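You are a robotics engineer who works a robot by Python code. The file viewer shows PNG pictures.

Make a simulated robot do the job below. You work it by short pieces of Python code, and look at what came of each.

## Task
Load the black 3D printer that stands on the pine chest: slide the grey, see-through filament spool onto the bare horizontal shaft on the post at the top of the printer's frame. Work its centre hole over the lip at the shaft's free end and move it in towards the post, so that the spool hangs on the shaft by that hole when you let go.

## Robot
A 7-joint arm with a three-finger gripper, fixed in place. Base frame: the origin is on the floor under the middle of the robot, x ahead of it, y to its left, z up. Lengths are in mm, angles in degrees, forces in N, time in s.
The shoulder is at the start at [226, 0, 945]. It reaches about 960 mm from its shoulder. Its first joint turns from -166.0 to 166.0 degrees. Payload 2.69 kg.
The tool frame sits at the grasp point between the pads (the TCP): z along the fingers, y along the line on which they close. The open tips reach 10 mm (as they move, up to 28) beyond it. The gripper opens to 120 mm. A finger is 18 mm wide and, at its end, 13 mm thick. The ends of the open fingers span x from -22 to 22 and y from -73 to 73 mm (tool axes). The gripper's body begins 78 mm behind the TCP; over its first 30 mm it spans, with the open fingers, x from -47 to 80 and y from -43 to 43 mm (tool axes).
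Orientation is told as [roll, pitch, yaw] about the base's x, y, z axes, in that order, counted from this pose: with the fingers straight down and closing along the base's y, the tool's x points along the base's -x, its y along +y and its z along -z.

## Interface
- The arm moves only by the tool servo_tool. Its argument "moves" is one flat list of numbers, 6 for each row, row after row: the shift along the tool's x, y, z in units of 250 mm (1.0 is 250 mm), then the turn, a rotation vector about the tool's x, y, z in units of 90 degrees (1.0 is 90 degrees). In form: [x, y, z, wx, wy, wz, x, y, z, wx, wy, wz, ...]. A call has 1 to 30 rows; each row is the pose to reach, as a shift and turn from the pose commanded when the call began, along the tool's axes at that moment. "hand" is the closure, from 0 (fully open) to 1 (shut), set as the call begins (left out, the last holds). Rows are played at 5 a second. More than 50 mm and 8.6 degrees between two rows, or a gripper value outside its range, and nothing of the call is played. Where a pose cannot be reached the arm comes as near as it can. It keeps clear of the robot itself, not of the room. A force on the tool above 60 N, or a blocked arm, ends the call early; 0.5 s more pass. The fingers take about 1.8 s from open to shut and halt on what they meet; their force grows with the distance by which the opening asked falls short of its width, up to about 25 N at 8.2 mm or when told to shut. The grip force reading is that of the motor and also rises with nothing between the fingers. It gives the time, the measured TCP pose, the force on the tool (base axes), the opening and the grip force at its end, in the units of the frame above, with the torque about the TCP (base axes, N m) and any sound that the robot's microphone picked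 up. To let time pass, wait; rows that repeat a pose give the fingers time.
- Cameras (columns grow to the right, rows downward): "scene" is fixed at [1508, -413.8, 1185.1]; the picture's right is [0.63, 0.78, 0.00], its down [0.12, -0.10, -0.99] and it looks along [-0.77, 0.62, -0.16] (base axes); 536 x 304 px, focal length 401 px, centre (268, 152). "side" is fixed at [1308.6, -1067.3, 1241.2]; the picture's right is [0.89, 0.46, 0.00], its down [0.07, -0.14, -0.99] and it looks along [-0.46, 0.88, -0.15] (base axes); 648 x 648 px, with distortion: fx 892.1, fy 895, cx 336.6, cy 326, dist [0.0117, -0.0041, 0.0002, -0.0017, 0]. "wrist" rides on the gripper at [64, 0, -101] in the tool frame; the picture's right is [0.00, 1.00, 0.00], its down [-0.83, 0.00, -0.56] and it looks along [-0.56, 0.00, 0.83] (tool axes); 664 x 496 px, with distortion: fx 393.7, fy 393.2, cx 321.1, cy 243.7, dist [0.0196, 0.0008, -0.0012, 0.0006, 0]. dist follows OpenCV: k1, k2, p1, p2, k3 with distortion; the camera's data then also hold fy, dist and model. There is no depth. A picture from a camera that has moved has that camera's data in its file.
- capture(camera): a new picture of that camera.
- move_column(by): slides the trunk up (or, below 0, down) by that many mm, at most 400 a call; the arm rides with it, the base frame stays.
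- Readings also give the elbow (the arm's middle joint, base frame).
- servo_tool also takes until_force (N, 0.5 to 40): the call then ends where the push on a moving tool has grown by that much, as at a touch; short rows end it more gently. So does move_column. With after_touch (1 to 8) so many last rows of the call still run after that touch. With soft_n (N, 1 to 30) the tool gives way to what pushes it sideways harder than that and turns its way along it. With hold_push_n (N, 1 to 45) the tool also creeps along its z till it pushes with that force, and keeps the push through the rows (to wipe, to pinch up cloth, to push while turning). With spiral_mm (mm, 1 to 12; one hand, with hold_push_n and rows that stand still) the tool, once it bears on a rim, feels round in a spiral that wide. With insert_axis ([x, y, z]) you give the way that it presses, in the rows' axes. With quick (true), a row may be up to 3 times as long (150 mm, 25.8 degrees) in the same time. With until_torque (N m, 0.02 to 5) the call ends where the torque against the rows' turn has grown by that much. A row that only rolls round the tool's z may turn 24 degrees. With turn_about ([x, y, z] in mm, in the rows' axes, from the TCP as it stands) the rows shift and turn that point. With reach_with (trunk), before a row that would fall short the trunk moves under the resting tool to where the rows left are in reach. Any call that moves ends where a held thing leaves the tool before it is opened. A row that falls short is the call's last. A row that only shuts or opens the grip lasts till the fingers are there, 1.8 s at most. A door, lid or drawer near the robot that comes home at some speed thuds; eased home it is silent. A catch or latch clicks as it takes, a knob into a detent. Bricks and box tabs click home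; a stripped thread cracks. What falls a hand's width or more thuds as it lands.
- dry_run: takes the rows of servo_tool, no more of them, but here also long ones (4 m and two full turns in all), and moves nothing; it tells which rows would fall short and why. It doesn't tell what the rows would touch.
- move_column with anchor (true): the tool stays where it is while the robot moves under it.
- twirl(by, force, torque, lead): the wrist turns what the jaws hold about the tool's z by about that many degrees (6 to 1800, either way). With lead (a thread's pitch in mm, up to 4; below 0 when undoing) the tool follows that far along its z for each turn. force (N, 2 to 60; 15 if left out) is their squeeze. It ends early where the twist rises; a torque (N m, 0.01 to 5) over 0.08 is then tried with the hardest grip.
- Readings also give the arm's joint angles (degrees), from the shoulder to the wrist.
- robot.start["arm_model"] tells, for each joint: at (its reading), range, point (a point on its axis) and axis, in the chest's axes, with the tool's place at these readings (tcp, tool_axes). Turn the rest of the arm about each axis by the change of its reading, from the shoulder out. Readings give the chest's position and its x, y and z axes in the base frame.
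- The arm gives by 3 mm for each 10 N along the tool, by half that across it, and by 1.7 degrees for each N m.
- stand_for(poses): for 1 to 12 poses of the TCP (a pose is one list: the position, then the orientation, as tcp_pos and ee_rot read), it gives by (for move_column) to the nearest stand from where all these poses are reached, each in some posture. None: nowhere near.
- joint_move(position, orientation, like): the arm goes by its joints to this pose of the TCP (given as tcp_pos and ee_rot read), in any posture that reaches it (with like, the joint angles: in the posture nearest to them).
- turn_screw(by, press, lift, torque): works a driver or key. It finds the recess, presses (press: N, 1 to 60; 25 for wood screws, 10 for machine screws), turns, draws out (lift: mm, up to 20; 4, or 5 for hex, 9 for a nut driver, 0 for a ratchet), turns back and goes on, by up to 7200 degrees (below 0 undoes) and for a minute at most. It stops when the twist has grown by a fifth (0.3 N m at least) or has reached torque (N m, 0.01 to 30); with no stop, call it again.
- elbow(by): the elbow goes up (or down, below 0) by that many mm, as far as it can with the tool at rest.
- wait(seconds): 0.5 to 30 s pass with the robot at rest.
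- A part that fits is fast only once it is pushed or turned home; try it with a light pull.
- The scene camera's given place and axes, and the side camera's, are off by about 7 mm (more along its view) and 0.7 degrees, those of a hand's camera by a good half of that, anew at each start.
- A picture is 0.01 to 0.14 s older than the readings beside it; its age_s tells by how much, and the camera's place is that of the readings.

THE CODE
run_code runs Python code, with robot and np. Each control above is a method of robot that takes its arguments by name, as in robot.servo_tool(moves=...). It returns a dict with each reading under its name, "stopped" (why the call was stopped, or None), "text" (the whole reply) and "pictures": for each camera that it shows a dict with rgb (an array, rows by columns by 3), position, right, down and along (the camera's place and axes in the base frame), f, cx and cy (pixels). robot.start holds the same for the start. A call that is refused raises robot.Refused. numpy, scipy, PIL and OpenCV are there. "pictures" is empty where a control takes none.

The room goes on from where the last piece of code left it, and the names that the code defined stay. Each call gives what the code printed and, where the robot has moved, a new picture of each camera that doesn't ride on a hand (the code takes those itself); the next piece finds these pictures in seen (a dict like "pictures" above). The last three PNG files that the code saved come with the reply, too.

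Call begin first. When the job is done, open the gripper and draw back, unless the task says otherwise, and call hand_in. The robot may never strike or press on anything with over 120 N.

Request:
begin()

```text
The code runs in /workdir/runs/start0.
time_s: 0.0
tcp_pos: [508.6, 51.3, 1101.2]
ee_rot: [0.0, 0.1, 0.0]
ft_force: [-0.1, -0.5, 0.7]
ft_torque: [0.01, -0.02, -0.01]
gripper_width: 120.0
grasp_force: 0.0
joint angles: [60.3, 122.6, -44.0, 106.7, -40.3, 115.2, -107.7]
elbow: [392.2, -239.1, 1159.6]
trunk travel left (down, up): [-522.0, 91.0]
chest position: [125.5, -0.1, 944.9]
chest axes: [[1.0, 0.0, 0.0], [0.0, 1.0, 0.0], [0.0, 0.0, 1.0]]
at 0 s; pictures: scene, side
```

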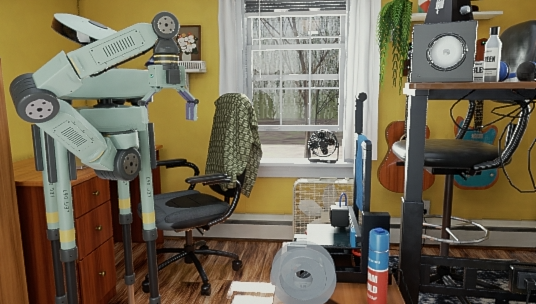

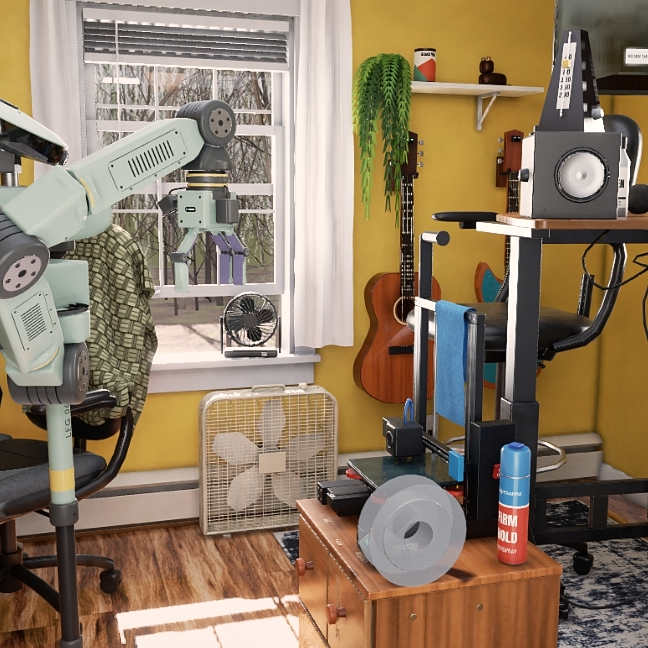

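```python
import numpy as np, cv2
from PIL import Image
s=robot.start
for k,v in s.items():
    if k!='pictures': print(k, v)
for k,p in s['pictures'].items():
    print(k,{a:b for a,b in p.items() if a!='rgb'})
w=robot.capture(camera='wrist')
print(w['text'])
p=w['pictures']['wrist']
print({a:b for a,b in p.items() if a!='rgb'})
Image.fromarray(p['rgb']).save('w.png')
im=Image.fromarray(s['pictures']['side']['rgb']).crop((280,190,600,640)).resize((960,1350),Image.LANCZOS); im.save('a.png')
im=Image.fromarray(s['pictures']['scene']['rgb']).crop((220,70,440,304)).resize((1100,1170),Image.LANCZOS); im.save('b.png')
```

```text
stopped None
text time_s: 0.0
tcp_pos: [508.6, 51.3, 1101.2]
ee_rot: [0.0, 0.1, 0.0]
ft_force: [-0.1, -0.5, 0.7]
ft_torque: [0.01, -0.02, -0.01]
gripper_width: 120.0
grasp_force: 0.0
joint angles: [60.3, 122.6, -44.0, 106.7, -40.3, 115.2, -107.7]
elbow: [392.2, -239.1, 1159.6]
trunk travel left (down, up): [-522.0, 91.0]
chest position: [125.5, -0.1, 944.9]
chest axes: [[1.0, 0.0, 0.0], [0.0, 1.0, 0.0], [0.0, 0.0, 1.0]]
time_s 0.0
tcp_pos [508.6, 51.3, 1101.2]
ee_rot [0.0, 0.1, 0.0]
ft_force [-0.1, -0.5, 0.7]
ft_torque [0.01, -0.02, -0.01]
gripper_width 120.0
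grasp_force 0.0
joint angles [60.3, 122.6, -44.0, 106.7, -40.3, 115.2, -107.7]
elbow [392.2, -239.1, 1159.6]
trunk travel left (down, up) [-522.0, 91.0]
chest position [125.5, -0.1, 944.9]
chest axes [[1.0, 0.0, 0.0], [0.0, 1.0, 0.0], [0.0, 0.0, 1.0]]
arm_model {'at': [60.33, 122.64, -44.04, 106.65, -40.32, 115.16, -107.73], 'range': [[-164.0, 164.0], [-66.0, 124.0], [-147.0, 147.0], [2.0, 147.0], [-164.0, 164.0], [-115.0, 115.0], [-172.0, 172.0]], 'point': [[100.0, 0.0, 100.0], [100.0, 0.0, 0.0], [145.0, -79.0, 58.2], [264.6, -239.4, 215.5], [314.6, -157.9, 288.9], [382.0, 53.1, 393.0], [382.0, 53.1, 323.0]], 'axis': [[0.0, 0.0, -1.0], [-0.8689, -0.495, 0.0], [0.4168, -0.7317, 0.5393], [-0.8102, -0.0301, 0.5854], [0.2754, 0.8621, 0.4254], [-0.9525, 0.3044, -0.0001], [0.0002, 0.0002, -1.0]], 'slides': [False, False, False, False, False, False, False], 'tcp': [382.1, 53.2, 157.6], 'tool_axes': [[-1.0, -0.0002, -0.0002], [-0.0002, 1.0, 0.0002], [0.0002, 0.0002, -1.0]]}
scene {'position': array([1508. , -413.8, 1185.1]), 'right': array([0.6293, 0.7771, 0.    ]), 'down': array([ 0.1228, -0.0994, -0.9874]), 'along': array([-0.7674,  0.6214, -0.158 ]), 'f': 401.0, 'cx': 268.0, 'cy': 152.0, 'age_s': 0.039}
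wrist {'position': array([ 444.1,   52.1, 1205.2]), 'right': array([-3.5e-03,  1.0e+00,  4.0e-04]), 'down': array([0.8306, 0.0027, 0.5569]), 'along': array([ 0.5569,  0.0023, -0.8306]), 'f': 393.7, 'cx': 321.1, 'cy': 243.7, 'fy': 393.2, 'dist': array([ 0.0196,  0.0008, -0.0012,  0.0006,  0.    ]), 'model': 'radial', 'age_s': 0.035}
side {'position': array([ 1308.6, -1067.3,  1241.2]), 'right': array([0.8862, 0.4633, 0.    ]), 'down': array([ 0.0709, -0.1357, -0.9882]), 'along': array([-0.4578,  0.8758, -0.1531]), 'f': 892.1, 'cx': 336.6, 'cy': 326.0, 'fy': 895.0, 'dist': array([ 0.0117, -0.0041,  0.0002, -0.0017,  0.    ]), 'model': 'radial', 'age_s': 0.054}
taken
{'position': array([ 444.1,   52.1, 1205.2]), 'right': array([-3.5e-03,  1.0e+00,  4.0e-04]), 'down': array([0.8306, 0.0027, 0.5569]), 'along': array([ 0.5569,  0.0023, -0.8306]), 'f': 393.7, 'cx': 321.1, 'cy': 243.7, 'fy': 393.2, 'dist': array([ 0.0196,  0.0008, -0.0012,  0.0006,  0.    ]), 'model': 'radial', 'age_s': 0.035}
at 0 s; pictures: w.png, a.png, b.png
```

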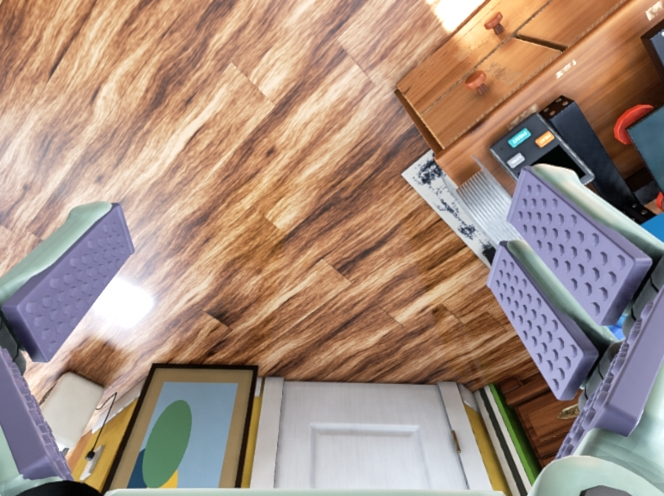

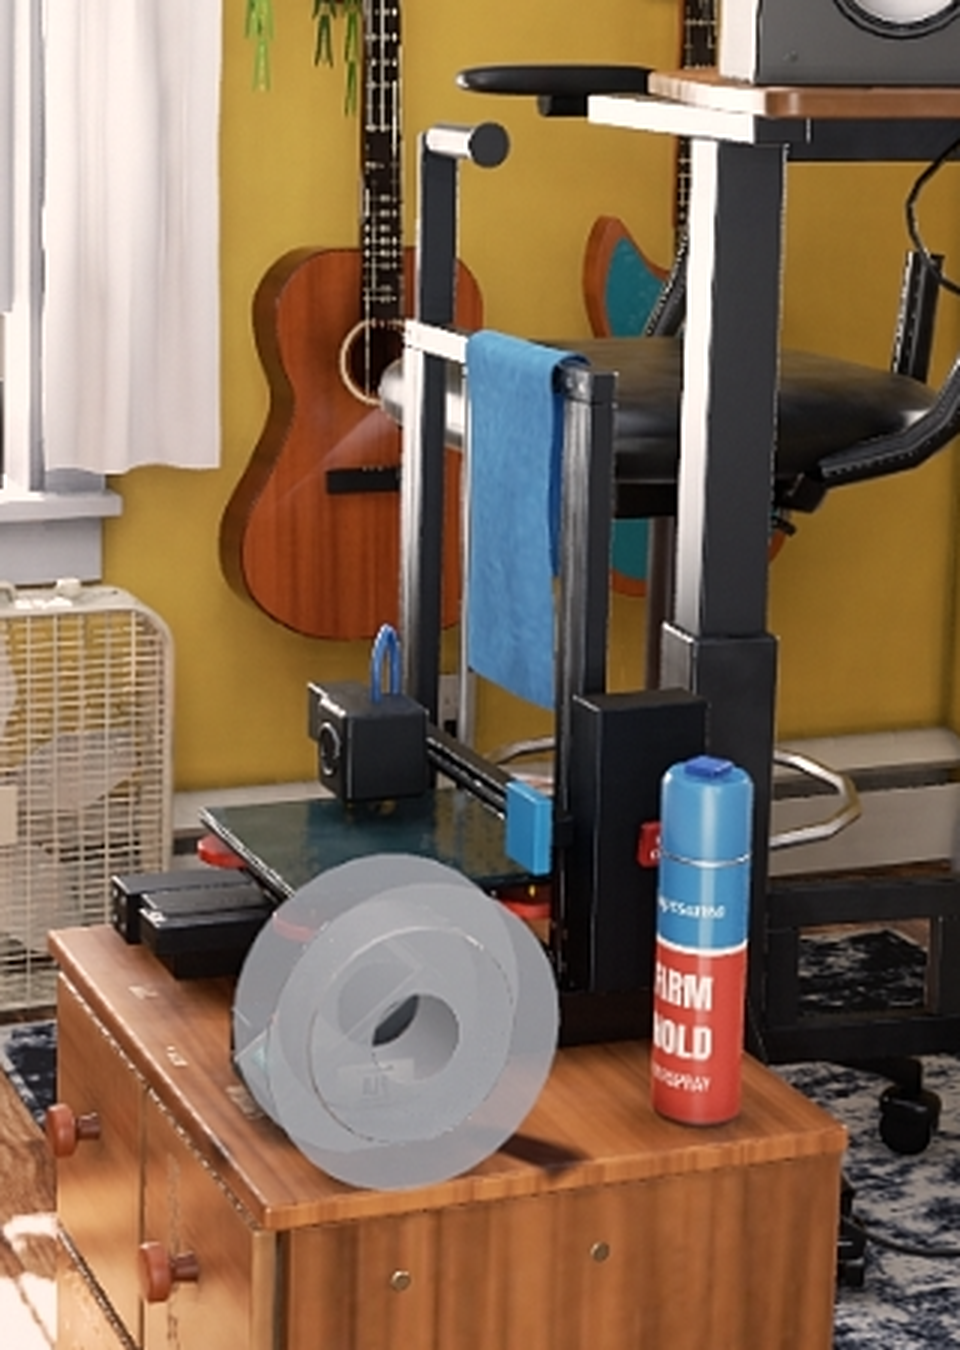

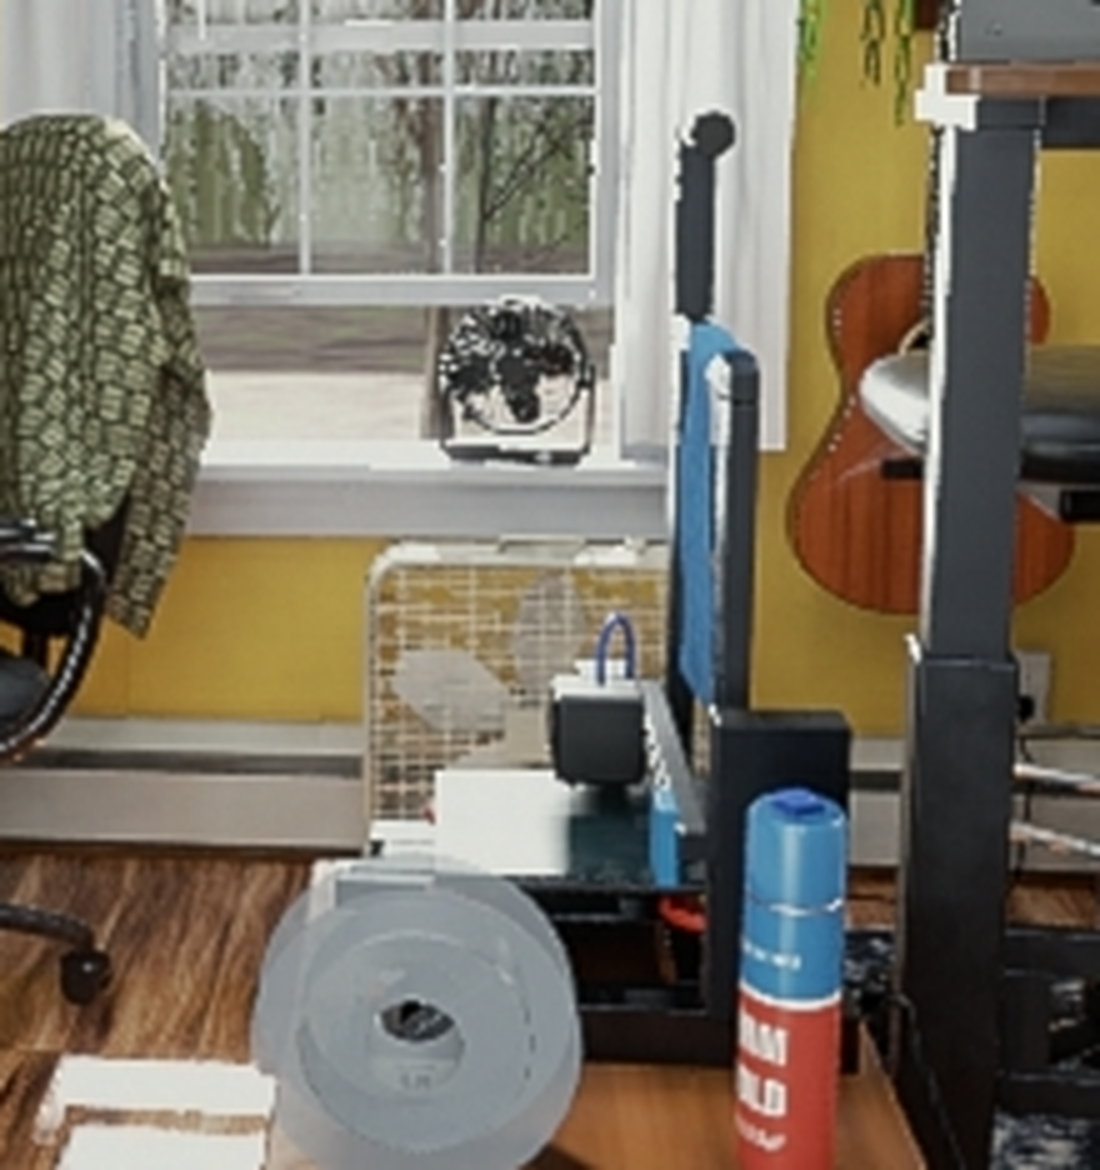

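```python
from scipy.spatial.transform import Rotation as Rot
np.set_printoptions(precision=1,suppress=True)
def camK(p):
    return np.array([[p['f'],0,p['cx']],[0,p.get('fy',p['f']),p['cy']],[0,0,1.]]), np.array(p.get('dist',np.zeros(5)),float)
def camR(p):
    M=np.array([p['right'],p['down'],p['along']],float)
    u,s_,vt=np.linalg.svd(M); return u@vt
def ray(p,uv):
    K,d=camK(p)
    xy=cv2.undistortPoints(np.array([[uv]],float),K,d)[0,0]
    v=camR(p).T@np.array([xy[0],xy[1],1.]); return np.array(p['position'],float), v/np.linalg.norm(v)
def proj(p,P):
    K,d=camK(p); P=np.atleast_2d(np.array(P,float))
    Pc=(P-p['position'])@camR(p).T
    return cv2.projectPoints(Pc,np.zeros(3),np.zeros(3),K,d)[0][:,0]
def tri(obs):
    A=np.zeros((3,3));b=np.zeros(3);rs=[]
    for p,uv in obs:
        o,v=ray(p,uv);M=np.eye(3)-np.outer(v,v);A+=M;b+=M@o;rs.append((o,M))
    X=np.linalg.solve(A,b)
    return X,[round(float(np.linalg.norm(M@(X-o))),1) for o,M in rs]
def onz(p,uv,z):
    o,v=ray(p,uv);return o+v*(z-o[2])/v[2]
S0=s['pictures']['side'];C0=s['pictures']['scene'];W0=p
sa=lambda x,y:(280+(x+.5)/3-.5,190+(y+.5)/3-.5)
sb=lambda x,y:(220+(x+.5)/5-.5,70+(y+.5)/5-.5)
for n,a,b in [('lip',(489,144),(714,133)),('can top',(708,766),(797,802)),('hole',(415,1036),(415,1043)),('frame near top',(600,374),(740,360)),('psu top',(706,703),(848,729)),('spooltop',(415,882),(415,885)),('postbase',(438,325),(697,318)),('desk corner',(770,90),(950,70))]:
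    print(n,tri([(S0,sa(*a)),(C0,sb(*b))]))
```

```text
lip (array([ 634.2,  707.7, 1146.8]), [10.1, 10.1])
can top (array([852.4, 529.2, 772.2]), [8.8, 8.8])
hole (array([733.3, 342.4, 638.1]), [7.3, 7.3])
frame near top (array([ 761.7,  577.8, 1011.6]), [12.6, 12.6])
psu top (array([824.6, 618. , 789.4]), [10.0, 10.0])
spooltop (array([733. , 340.5, 733.7]), [7.6, 7.6])
postbase (array([ 566.5,  783.7, 1007.7]), [10.6, 10.6])
desk corner (array([ 849.4,  645.7, 1188.5]), [8.8, 8.8])
at 0 s; pictures: none, as the robot has not moved
```

```python
R0=np.diag([-1.,1,-1])
def rpy2R(r): return Rot.from_euler('xyz',r,degrees=True).as_matrix()@R0
def R2rpy(R): return Rot.from_matrix(R@R0.T).as_euler('xyz',degrees=True)
ST={'last':s}
def upd(r):
    ST['last']=r; return r
def cur():
    r=ST['last']; return np.array(r['tcp_pos'],float), rpy2R(r['ee_rot'])
CMD={'p':np.array(s['tcp_pos'],float),'R':rpy2R(s['ee_rot'])}
def rows_to(p1,R1,p0=None,Ra=None,step=30,astep=6,n=None):
    if p0 is None: p0,Ra=cur()
    d=Ra.T@(np.array(p1,float)-p0); w=Rot.from_matrix(Ra.T@R1).as_rotvec(degrees=True)
    if n is None: n=int(max(1,np.ceil(np.linalg.norm(d)/step),np.ceil(np.linalg.norm(w)/astep)))
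    return [list(np.r_[d*(i+1)/n/250,w*(i+1)/n/90]) for i in range(n)]
flat=lambda rows:[float(x) for r in rows for x in r]
def brief(r):
    print({k:r.get(k) for k in ['stopped','time_s','tcp_pos','ee_rot','ft_force','ft_torque','gripper_width','grasp_force','joint angles','elbow','trunk travel left (down, up)']})
def dry(p1,R1,**k):
    r=robot.dry_run(moves=flat(rows_to(p1,R1,**k))); print(r['text']); return r
def go(p1,R1,step=30,astep=6,hold=1,quiet=False,**k):
    rows=rows_to(p1,R1,step=step,astep=astep)
    rows+= [rows[-1]]*hold
    assert len(rows)<=30,len(rows)
    r=upd(robot.servo_tool(moves=flat(rows),**k))
    if not quiet: print(r['text'])
    return r
def cap(name,cam='wrist',scale=1):
    p=robot.capture(camera=cam)['pictures'][cam]
    im=Image.fromarray(p['rgb'])
    if scale!=1: im=im.resize((int(im.width*scale),int(im.height*scale)),Image.LANCZOS)
    im.save(name+'.png'); return p
dry([600,220,1000],rpy2R([0,0,45]))
def Rgrip(az,tilt,flip=False):
    # az: azimuth of the axis (free end -> post); tilt: 0 = fingers down, 90 = level and pointing away from the robot
    y=np.array([np.cos(np.radians(az)),np.sin(np.radians(az)),0]); o=np.array([y[1],-y[0],0])
    z=o*np.sin(np.radians(tilt))-np.array([0,0,1.])*np.cos(np.radians(tilt))
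    if flip:y=-y
    return np.c_[np.cross(y,z),y,z]
for flip in (False,True):
  for tilt in (0,15,30,45,60,90):
    R=Rgrip(132,tilt,flip); P=np.array([590,757,1147.])-R[:,2]*60
    R2=Rgrip(135,tilt,flip); P2=np.array([712,363,638.])-R2[:,2]*60
    print(flip,tilt,robot.stand_for(poses=[list(P)+list(R2rpy(R))])['text'],'|',robot.stand_for(poses=[list(P2)+list(R2rpy(R2))])['text'])
```

```text
every row is in reach
False 0 by: None | by: 0.0
False 15 by: None | by: 0.0
False 30 by: None | by: 0.0
False 45 by: None | by: 0.0
False 60 by: None | by: 0.0
solution.py:74: UserWarning: Gimbal lock detected. Setting third angle to zero since it is not possible to uniquely determine all angles.
False 90 by: 0.0 | by: 0.0
True 0 by: None | by: 0.0
True 15 by: None | by: 0.0
True 30 by: None | by: 0.0
True 45 by: None | by: 0.0
True 60 by: None | by: 0.0
True 90 by: 0.0 | by: 0.0
at 0 s; pictures: scene, side
```

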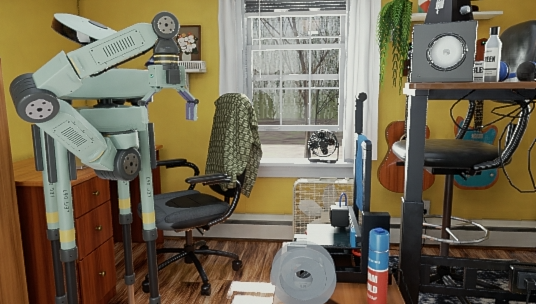

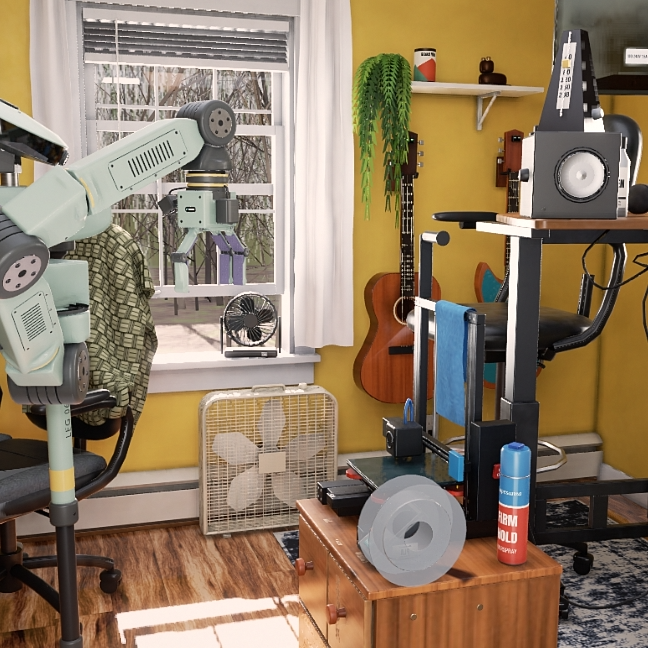

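```python
import warnings; warnings.filterwarnings('ignore')
r=go([600,220,1000],rpy2R([0,0,45]))
W1=cap('w1',scale=1.5)
```

```text
time_s: 2.3
tcp_pos: [598.8, 224.1, 1001.1]
ee_rot: [-0.2, 0.2, 45.0]
ft_force: [-0.2, 0.2, -0.1]
ft_torque: [-0.01, 0.0, 0.02]
gripper_width: 120.0
grasp_force: 0.0
joint angles: [25.5, 115.7, -66.3, 98.4, -59.8, 107.4, -142.0]
elbow: [526.5, -108.9, 1112.2]
joints allow a turn about the tool's z of: [320.0, -30.0]
trunk travel left (down, up): [-522.0, 91.0]
chest position: [125.6, -0.0, 945.0]
chest axes: [[1.0, 0.0, -0.0001], [0.0, 1.0, -0.0001], [0.0001, 0.0001, 1.0]]
at 2 s; pictures: scene, side, w1.png
```

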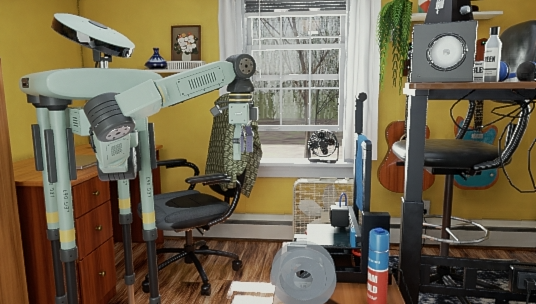

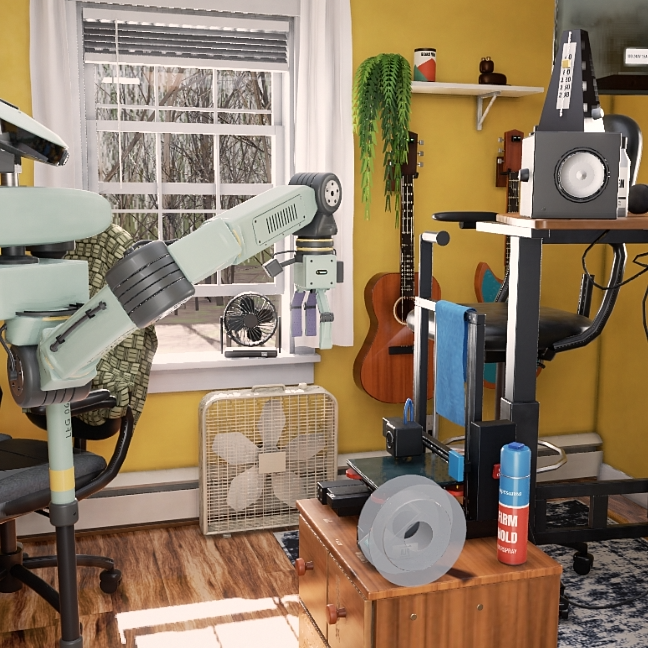

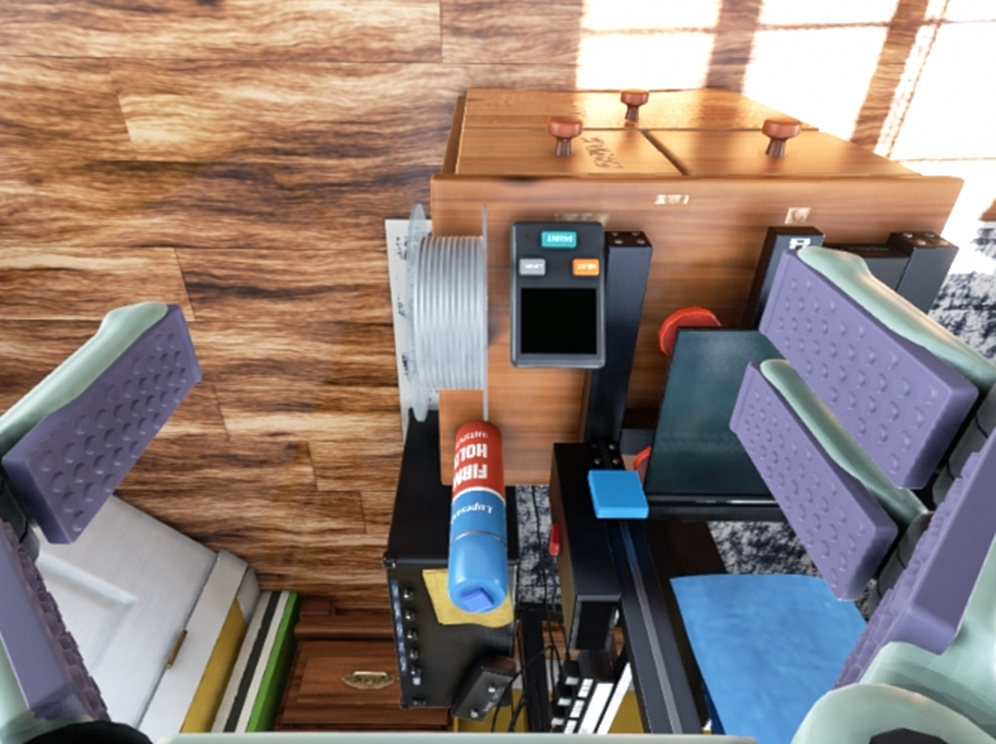

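```python
ax=np.array([-1,1,0])/2**.5; out=np.array([1,1,0])/2**.5; up=np.array([0,0,1.])
def lookat(campos,target,az=135,flip=False):
    # tool pose which puts the wrist camera at campos, looking at target
    a=np.array(target,float)-campos; a/=np.linalg.norm(a)
    y=np.array([np.cos(np.radians(az)),np.sin(np.radians(az)),0])*(-1 if flip else 1)
    y=y-a*(y@a); y/=np.linalg.norm(y); d=np.cross(a,y)
    Ct=np.array([[0,1,0],[-0.829,0,-0.559],[-0.559,0,0.829]])
    R=np.array([y,d,a]).T@Ct; u,_,vt=np.linalg.svd(R); R=u@vt
    return np.array(campos)-R@np.array([64,0,-101.]),R
sc=np.array([712,363,640.])
P,R=lookat(sc-ax*210-out*170+up*300,sc)
print(P,R2rpy(R)); dry(P,R)
P2,R2=lookat(sc-ax*20-out*250+up*260,sc)
print(P2,R2rpy(R2)); dry(P2,R2)
```

```text
[729.8 171.8 849.5] [26.9  0.4 61.9]
would fall short: row 6, 7 (row 6: joint 6, 7 at its end (1 is at the shoulder); short by 8.0 mm and 1.0 degrees; another posture of the arm reaches the last pose; with reach_with the robot looks for a place from which the rows are in reach)
[601.4 233.5 811.6] [ 2.3 -9.9 46.8]
every row is in reach
at 2 s; pictures: scene, side
```

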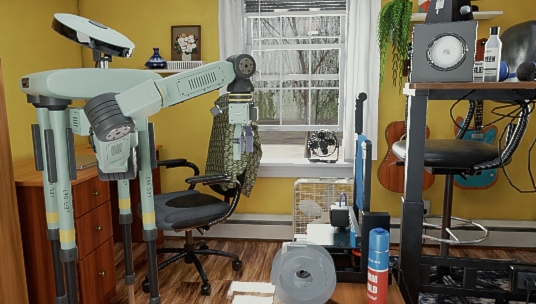

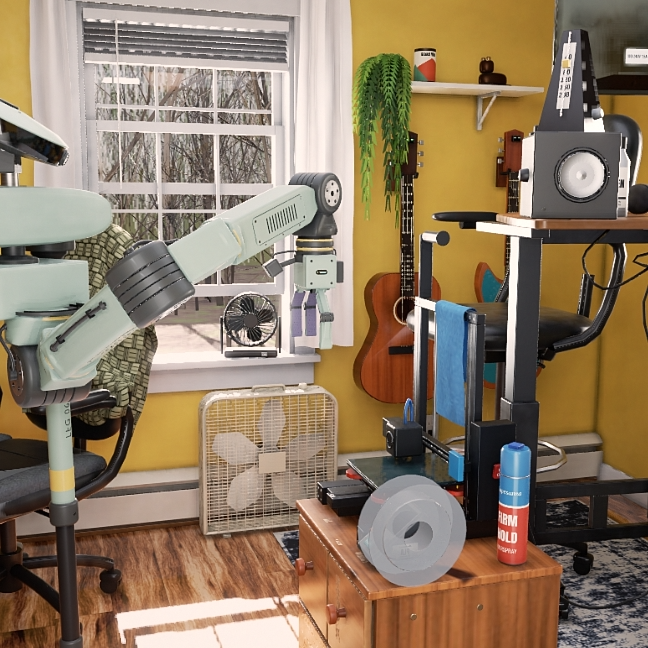

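```python
r=go(P2,R2); W2=cap('w2',scale=1.5)
P3=np.array([720,130,830.]);R3=rpy2R([15,-10,48])
d=dry(P3,R3)
if 'every row' in d['text']:
    r=go(P3,R3); W3=cap('w3',scale=1.5)
```

```text
time_s: 4.4
tcp_pos: [600.7, 232.3, 810.7]
ee_rot: [2.4, -10.2, 47.0]
ft_force: [0.0, 0.1, 0.2]
ft_torque: [0.0, 0.03, 0.01]
gripper_width: 120.0
grasp_force: 0.0
joint angles: [32.9, 99.6, -79.6, 121.1, -81.5, 84.6, -137.7]
elbow: [544.6, -160.8, 1009.0]
joints allow a turn about the tool's z of: [310.0, -30.0]
trunk travel left (down, up): [-522.0, 91.0]
chest position: [125.0, 0.6, 943.7]
chest axes: [[1.0, 0.0, -0.0001], [0.0, 1.0, 0.0], [0.0001, 0.0, 1.0]]
every row is in reach
time_s: 6.1
tcp_pos: [721.8, 126.7, 832.4]
ee_rot: [15.2, -10.0, 47.8]
ft_force: [0.4, 0.2, 0.1]
ft_torque: [-0.01, 0.0, -0.03]
gripper_width: 120.0
grasp_force: 0.1
joint angles: [41.7, 92.6, -75.9, 97.0, -72.1, 91.6, -171.2]
elbow: [516.5, -214.9, 968.3]
joints allow a turn about the tool's z of: [360.0, 0.0]
trunk travel left (down, up): [-522.0, 91.0]
chest position: [124.8, 0.7, 943.7]
chest axes: [[1.0, -0.0001, 0.0001], [0.0001, 1.0, -0.0001], [-0.0001, 0.0001, 1.0]]
at 6 s; pictures: scene, side, w2.png, w3.png
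```

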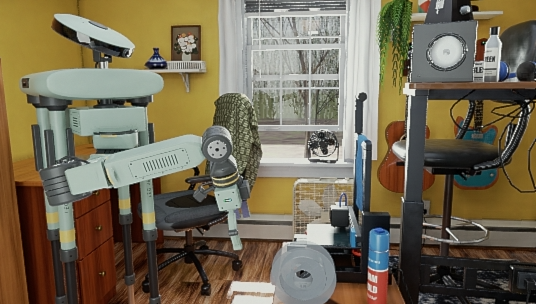

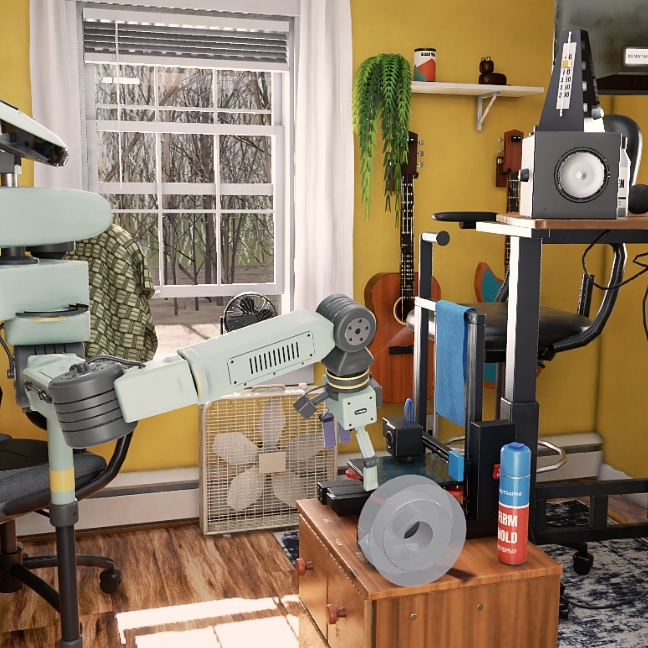

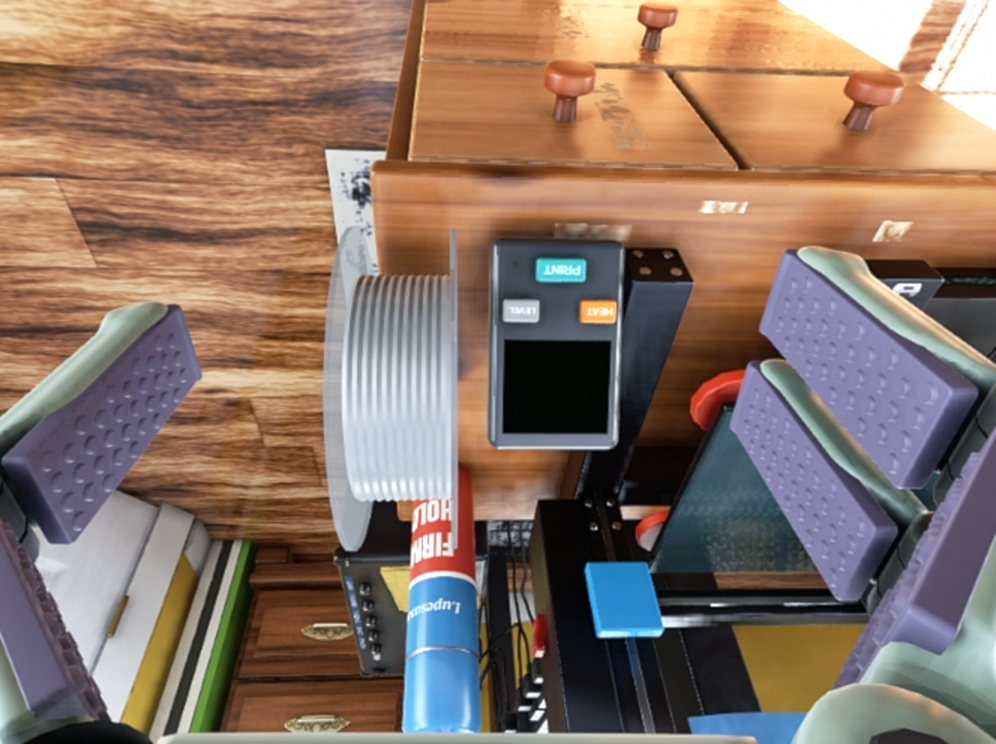

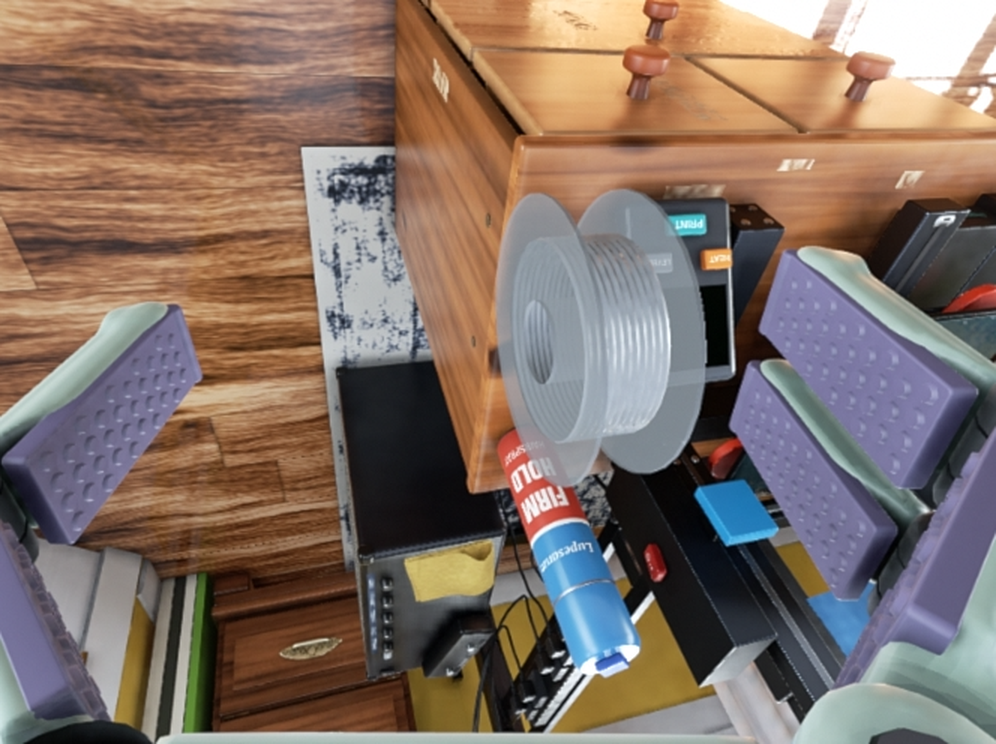

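```python
from scipy.optimize import least_squares
from PIL import ImageDraw
f15=lambda x,y:((x+.5)/1.5-.5,(y+.5)/1.5-.5)
def circ(c,n,r,N=720):
    n=np.array(n,float)/np.linalg.norm(n); a=np.cross(n,[0,0,1.]); a/=np.linalg.norm(a); b=np.cross(a,n)
    t=np.linspace(0,2*np.pi,N); return np.array(c)+r*(np.outer(np.cos(t),a)+np.outer(np.sin(t),b))
def dcurve(uv,pts):
    A=uv[:-1];B=uv[1:];out_=[]
    for q in pts:
        q=np.array(q);d=B-A;t=np.clip(((q-A)*d).sum(1)/((d*d).sum(1)+1e-12),0,1)
        out_.append(np.linalg.norm(A+t[:,None]*d-q,axis=1).min())
    return out_
obsA=[(W1,[(417,204),(418,421),(406,310)]),(W2,[(352,227),(352,550),(323,390)]),(W3,[(536,192),(497,310),(572,486),(606,370),(512,212)])]
obsB=[(W1,[(485,204),(486,420),(486,310)]),(W2,[(453,228),(455,548),(458,390)]),(W3,[(622,189),(706,340),(645,473),(690,440),(680,235)])]
def azv(a): return np.array([np.cos(np.radians(a)),np.sin(np.radians(a)),0])
def res(x):
    c=x[:3];n=azv(x[3]);o=[]
    for sg,ob in((-1,obsA),(1,obsB)):
        for p,pts in ob: o+=dcurve(proj(p,circ(c+sg*n*x[5]/2,n,x[4])),[f15(*q) for q in pts])
    return o
fit=least_squares(res,[712,363,640,135,95,65]);print(fit.x,np.array(fit.fun))
SP=fit.x
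def overlay(p,curves,name,box=None,sc=2):
    im=Image.fromarray(p['rgb'])
    if box is None: box=(0,0,im.width,im.height)
    im=im.crop(box).resize(((box[2]-box[0])*sc,(box[3]-box[1])*sc),Image.LANCZOS);d=ImageDraw.Draw(im)
    for C in curves:
        uv=(proj(p,C)-box[:2]+.5)*sc-.5
        for q in uv[::max(1,len(uv)//90)]: d.ellipse([q[0]-1,q[1]-1,q[0]+1,q[1]+1],fill=(255,0,0))
    im.save(name+'.png')
n=azv(SP[3]);cs=[circ(SP[:3]+sg*n*SP[5]/2,n,r_) for sg in(-1,1) for r_ in (SP[4],27)]
overlay(W3,cs,'a',(300,100,520,350),4);overlay(W2,cs,'b',(180,120,440,390),4);overlay(S0,cs,'c',(330,450,500,610),5)
for nme,obs in [('print',[(W1,(558,239)),(W2,(561,270)),(W3,(682,224))]),('heat',[(W1,(585,267)),(W2,(598,311)),(W3,(716,259))]),('panel far left',[(W1,(513,366)),(W2,(490,447))]),('panel near left',[(W1,(513,223)),(W2,(494,241))]),('chest corner',[(W1,(432,177)),(W2,(372,163)),(W3,(517,137))]),('can top',[(W1,(478,600)),(W3,(612,665))])]:
    X,e=tri([(p,f15(*q)) for p,q in obs]);print(nme,X,e,'ax,out,up rel',np.array([(X-SP[:3])@v for v in (ax,out,up)]))
```

```text
[744.2 332.3 656.6 135.5  91.7  57. ] [0.5 0.2 0.  0.5 0.2 0.  0.6 0.3 0.3 0.7 0.7 1.1 0.6 0.4 0.6 0.2 1.5 0.1
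 0.4 0.3 0.4 0.3]
print [647.4 367.4 596.3] [1.1, 1.6, 0.6] ax,out,up rel [ 93.3 -43.6 -60.3]
heat [643.6 396.8 615.2] [0.8, 1.0, 0.4] ax,out,up rel [116.7 -25.5 -41.4]
panel far left [741.7 404.  662.9] [0.0, 0.0] ax,out,up rel [52.5 49.   6.3]
panel near left [668.2 330.5 584.7] [0.5, 0.5] ax,out,up rel [ 52.4 -55.  -71.9]
chest corner [698.8 255.3 549.4] [1.0, 0.3, 1.1] ax,out,up rel [ -22.3  -86.5 -107.2]
can top [879.9 499.4 786. ] [0.4, 0.4] ax,out,up rel [ 22.2 214.2 129.4]
at 6 s; pictures: a.png, b.png, c.png
```

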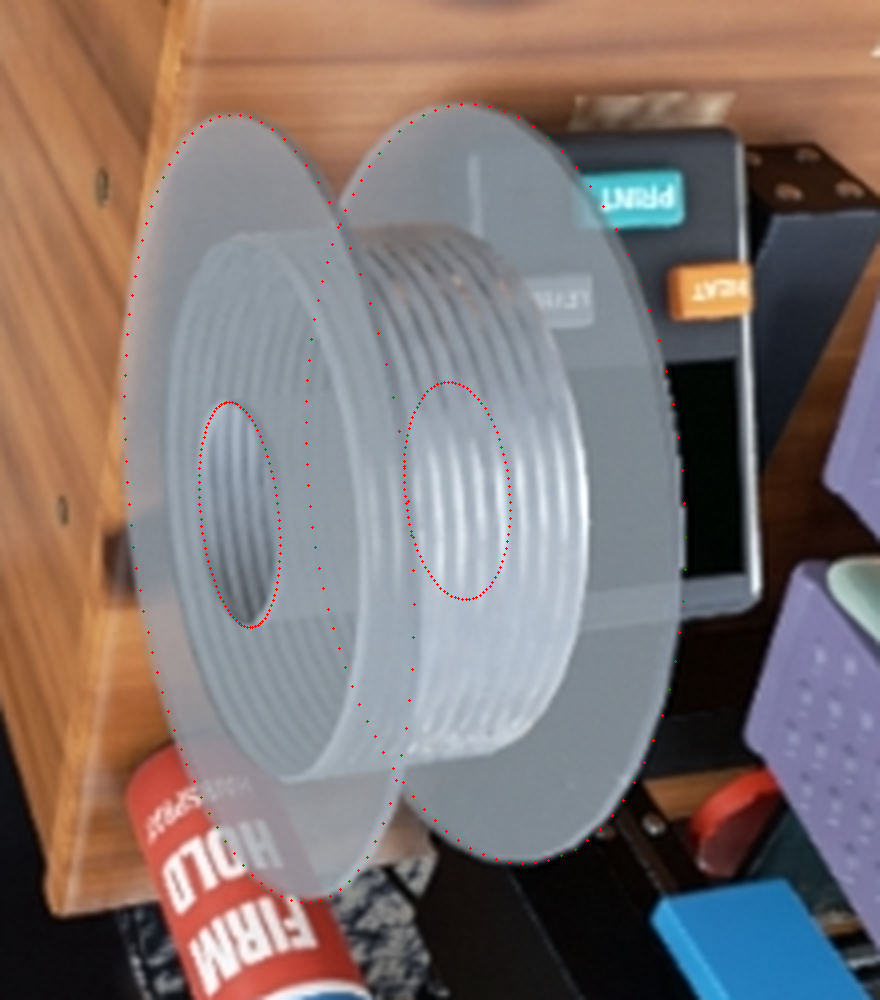

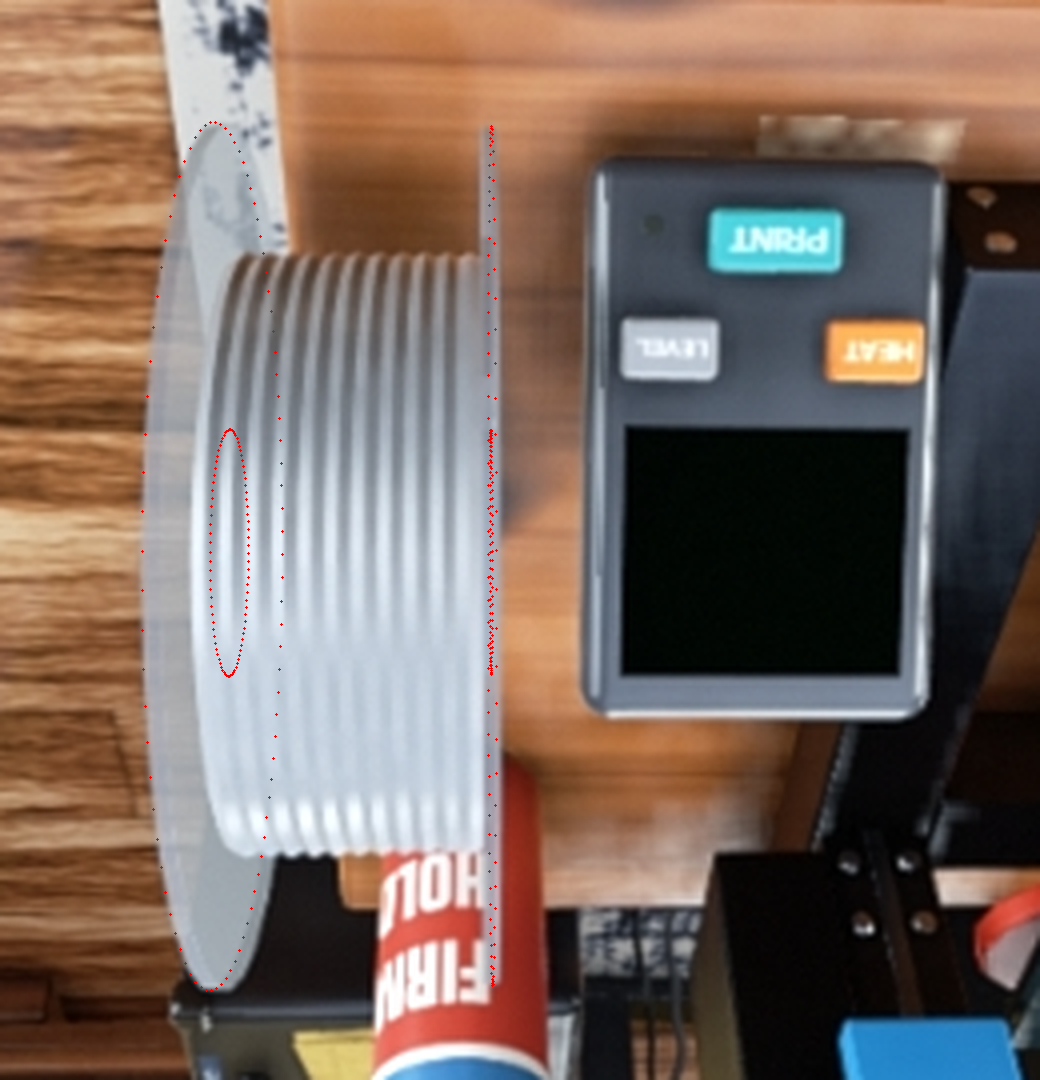

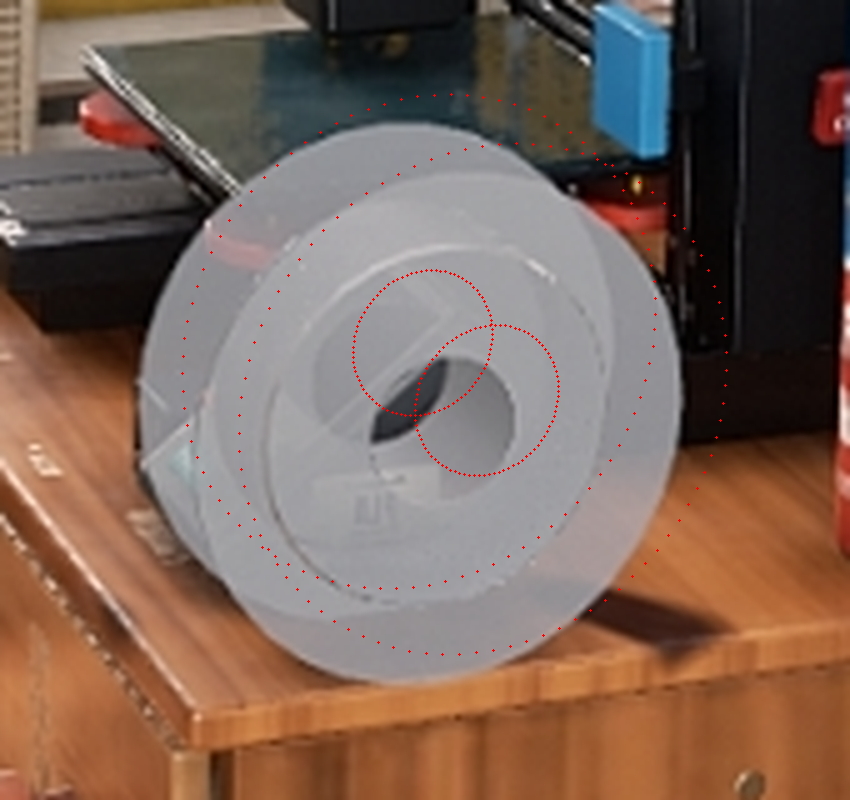

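```python
Wt=dict(W0); Wt.update(position=np.array([64,0,-101.]),right=np.array([0,1.,0]),down=np.array([-.829,0,-.559]),along=np.array([-.559,0,.829]))
def ony(p,uv,y):
    o,v=ray(p,uv);return o+v*(y-o[1])/v[1]
for q in [(180,305),(201,376),(70,542),(3,462)]: print('thumb',ony(Wt,f15(*q),-60))
for q in [(787,251),(760,331),(915,489),(975,400),(749,363),(731,425),(850,599),(893,540)]: print('finger',ony(Wt,f15(*q),60))
for nme,obs in [('tape',[(W1,(672,199)),(W2,(724,207)),(W3,(797,164))]),('tape2',[(W1,(797,215)),(W2,(892,231)),(W3,(909,179))]),('far corner',[(W1,(443,485)),(W2,(398,518)),(W3,(470,491))])]:
    X,e=tri([(p,f15(*q)) for p,q in obs]);print(nme,X,e,'ax,out,up rel',np.array([(X-SP[:3])@v for v in (ax,out,up)]))
sh=np.array([615,735,1160.])
Pa,Ra_=lookat(sh-out*330-ax*120-up*20,sh)
Pa,Ra_=sh-out*230-ax*130-up*20,Rgrip(135,56)
print(Pa,R2rpy(Ra_));dry(Pa,Ra_)
```

```text
thumb [  8.1 -60.    3.5]
thumb [ -8.6 -60.    2.7]
thumb [ -5.9 -60.  -43.4]
thumb [ 12.1 -60.  -45.7]
finger [17.3 60.   8.6]
finger [-1.4 60.   9.4]
finger [  3.5  60.  -41.9]
finger [ 19.7  60.  -42.9]
finger [-10.   60.    9.9]
finger [-27.7  60.    9.4]
finger [-22.   60.  -41.6]
finger [ -5.9  60.  -43. ]
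tape [553.9 422.6 564.9] [0.5, 0.8, 0.4] ax,out,up rel [198.5 -70.7 -91.7]
tape2 [481.4 516.9 565.2] [0.9, 0.9, 1.0] ax,out,up rel [316.4 -55.2 -91.4]
far corner [973.2 526.9 559.7] [1.0, 0.8, 1.5] ax,out,up rel [-24.3 299.6 -96.9]
[ 544.3  480.4 1140. ] [  0. -56.  45.]
every row is in reach
at 6 s; pictures: scene, side
```

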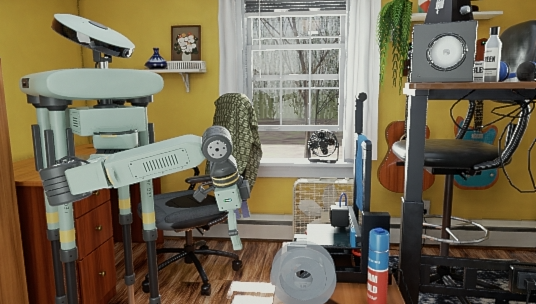

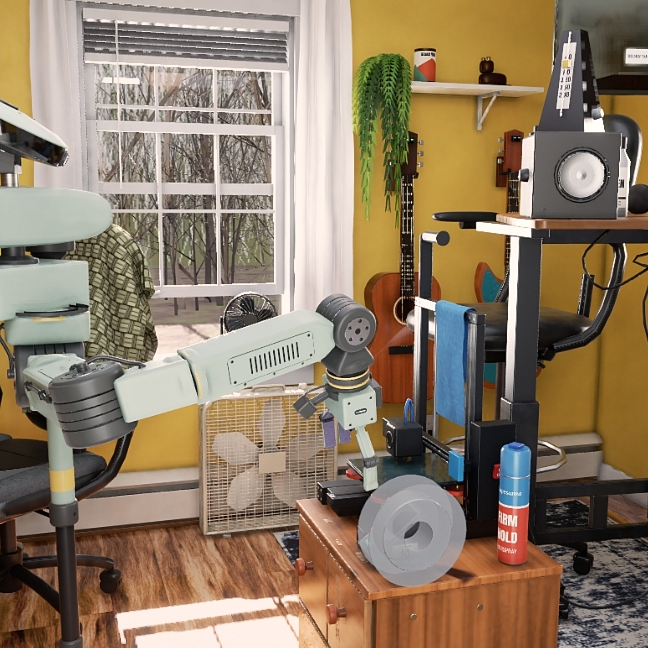

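```python
r=go([620,250,1020],Rgrip(135,30),quiet=True);brief(r)
r=go(Pa,Ra_); W4=cap('w4',scale=1.5)
```

```text
{'stopped': None, 'time_s': 8.3, 'tcp_pos': [621.0, 252.7, 1017.7], 'ee_rot': [-0.4, -30.2, 45.1], 'ft_force': [0.1, -0.2, -0.4], 'ft_torque': [0.01, 0.0, 0.0], 'gripper_width': 120.0, 'grasp_force': 0.1, 'joint angles': [35.0, 110.5, -57.1, 114.4, -77.6, 87.3, -136.7], 'elbow': [518.5, -165.3, 1088.7], 'trunk travel left (down, up)': [-522.0, 91.0]}
time_s: 10.9
tcp_pos: [543.1, 481.0, 1140.7]
ee_rot: [0.3, -55.7, 44.4]
ft_force: [0.5, -0.1, -0.2]
ft_torque: [-0.02, 0.01, -0.01]
gripper_width: 120.0
grasp_force: 0.0
joint angles: [-4.6, 113.5, -56.2, 101.9, -110.5, 93.1, -117.7]
elbow: [544.9, 54.3, 1106.2]
joints allow a turn about the tool's z of: [300.0, -50.0]
trunk travel left (down, up): [-522.0, 91.0]
chest position: [125.0, 0.6, 944.1]
chest axes: [[1.0, 0.0001, -0.0001], [-0.0001, 1.0, 0.0001], [0.0001, -0.0001, 1.0]]
at 11 s; pictures: scene, side, w4.png
```

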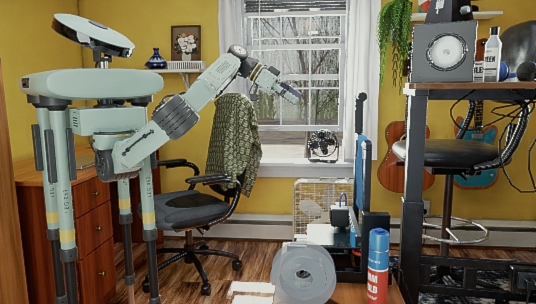

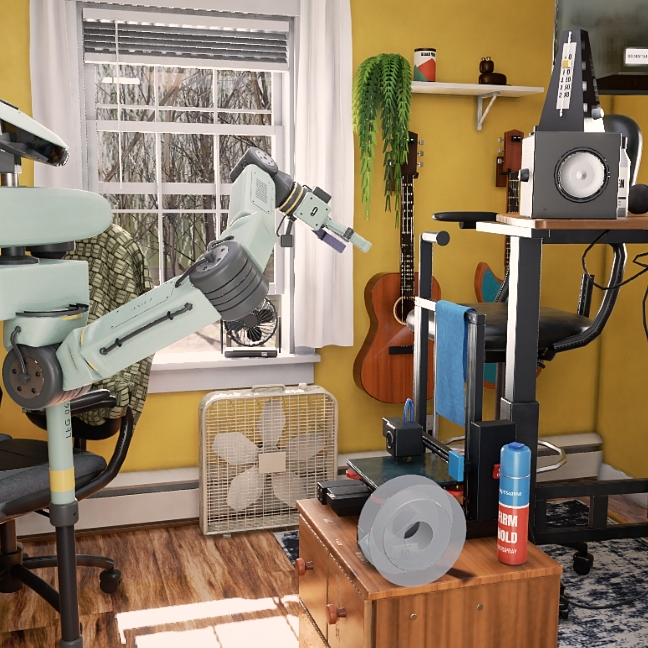

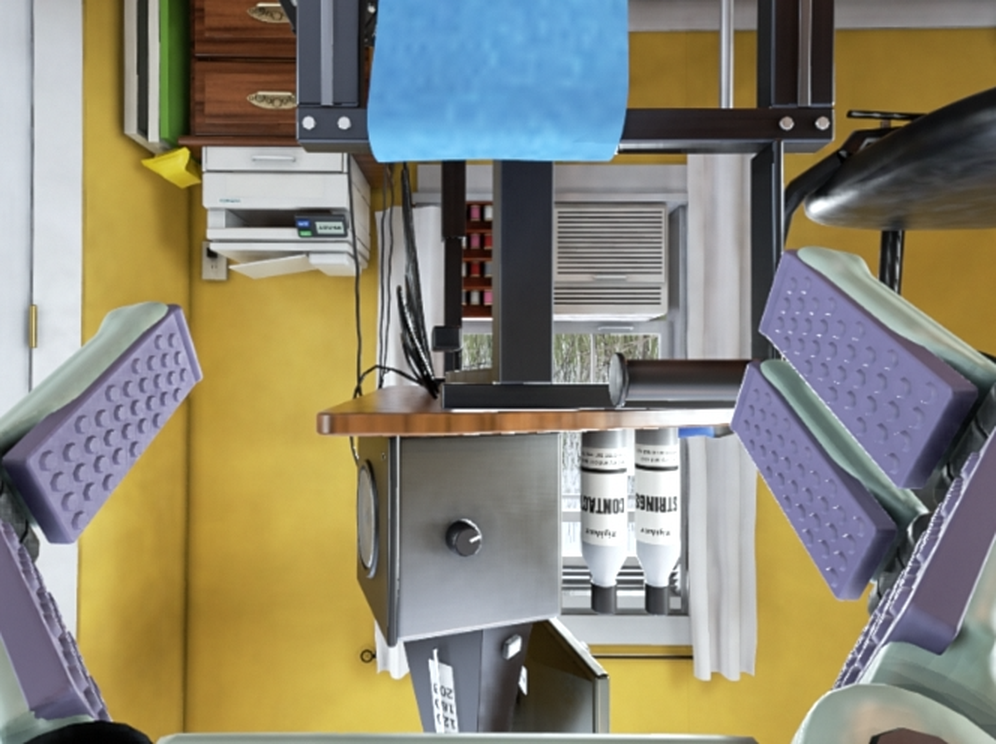

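```python
Pb=sh-out*150+ax*20+up*50; Rb=Rgrip(135,56)
d=dry(Pb,Rb)
if 'every row' in d['text']:
    r=go(Pb,Rb); W5=cap('w5',scale=1.5)
Pc=sh-out*150-ax*30-up*70; Rc=Rgrip(135,72)
d=dry(Pc,Rc)
if 'every row' in d['text']:
    r=go(Pc,Rc); W6=cap('w6',scale=1.5)
```

```text
every row is in reach
time_s: 12.7
tcp_pos: [492.3, 640.6, 1212.8]
ee_rot: [0.3, -55.8, 44.9]
ft_force: [-0.4, -0.6, -0.8]
ft_torque: [0.04, 0.0, 0.01]
gripper_width: 120.0
grasp_force: 0.0
joint angles: [-40.4, 118.3, -63.2, 61.5, -124.5, 94.4, -129.9]
elbow: [438.3, 225.8, 1128.4]
joints allow a turn about the tool's z of: [320.0, -40.0]
trunk travel left (down, up): [-522.0, 91.0]
chest position: [126.5, 0.8, 944.7]
chest axes: [[1.0, 0.0, -0.0003], [0.0, 1.0, 0.0001], [0.0003, -0.0001, 1.0]]
every row is in reach
time_s: 14.3
tcp_pos: [530.4, 609.9, 1088.2]
ee_rot: [-0.4, -72.5, 45.8]
ft_force: [-0.2, 0.2, -0.9]
ft_torque: [-0.03, -0.05, 0.01]
gripper_width: 120.0
grasp_force: 0.0
joint angles: [-20.6, 103.1, -69.1, 99.4, -143.1, 86.1, -110.2]
elbow: [538.4, 151.4, 1039.0]
joints allow a turn about the tool's z of: [300.0, -70.0]
trunk travel left (down, up): [-522.0, 91.0]
chest position: [126.2, 0.9, 944.8]
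chest axes: [[1.0, -0.0001, 0.0001], [0.0001, 1.0, 0.0], [-0.0001, 0.0, 1.0]]
at 14 s; pictures: scene, side, w5.png, w6.png
```

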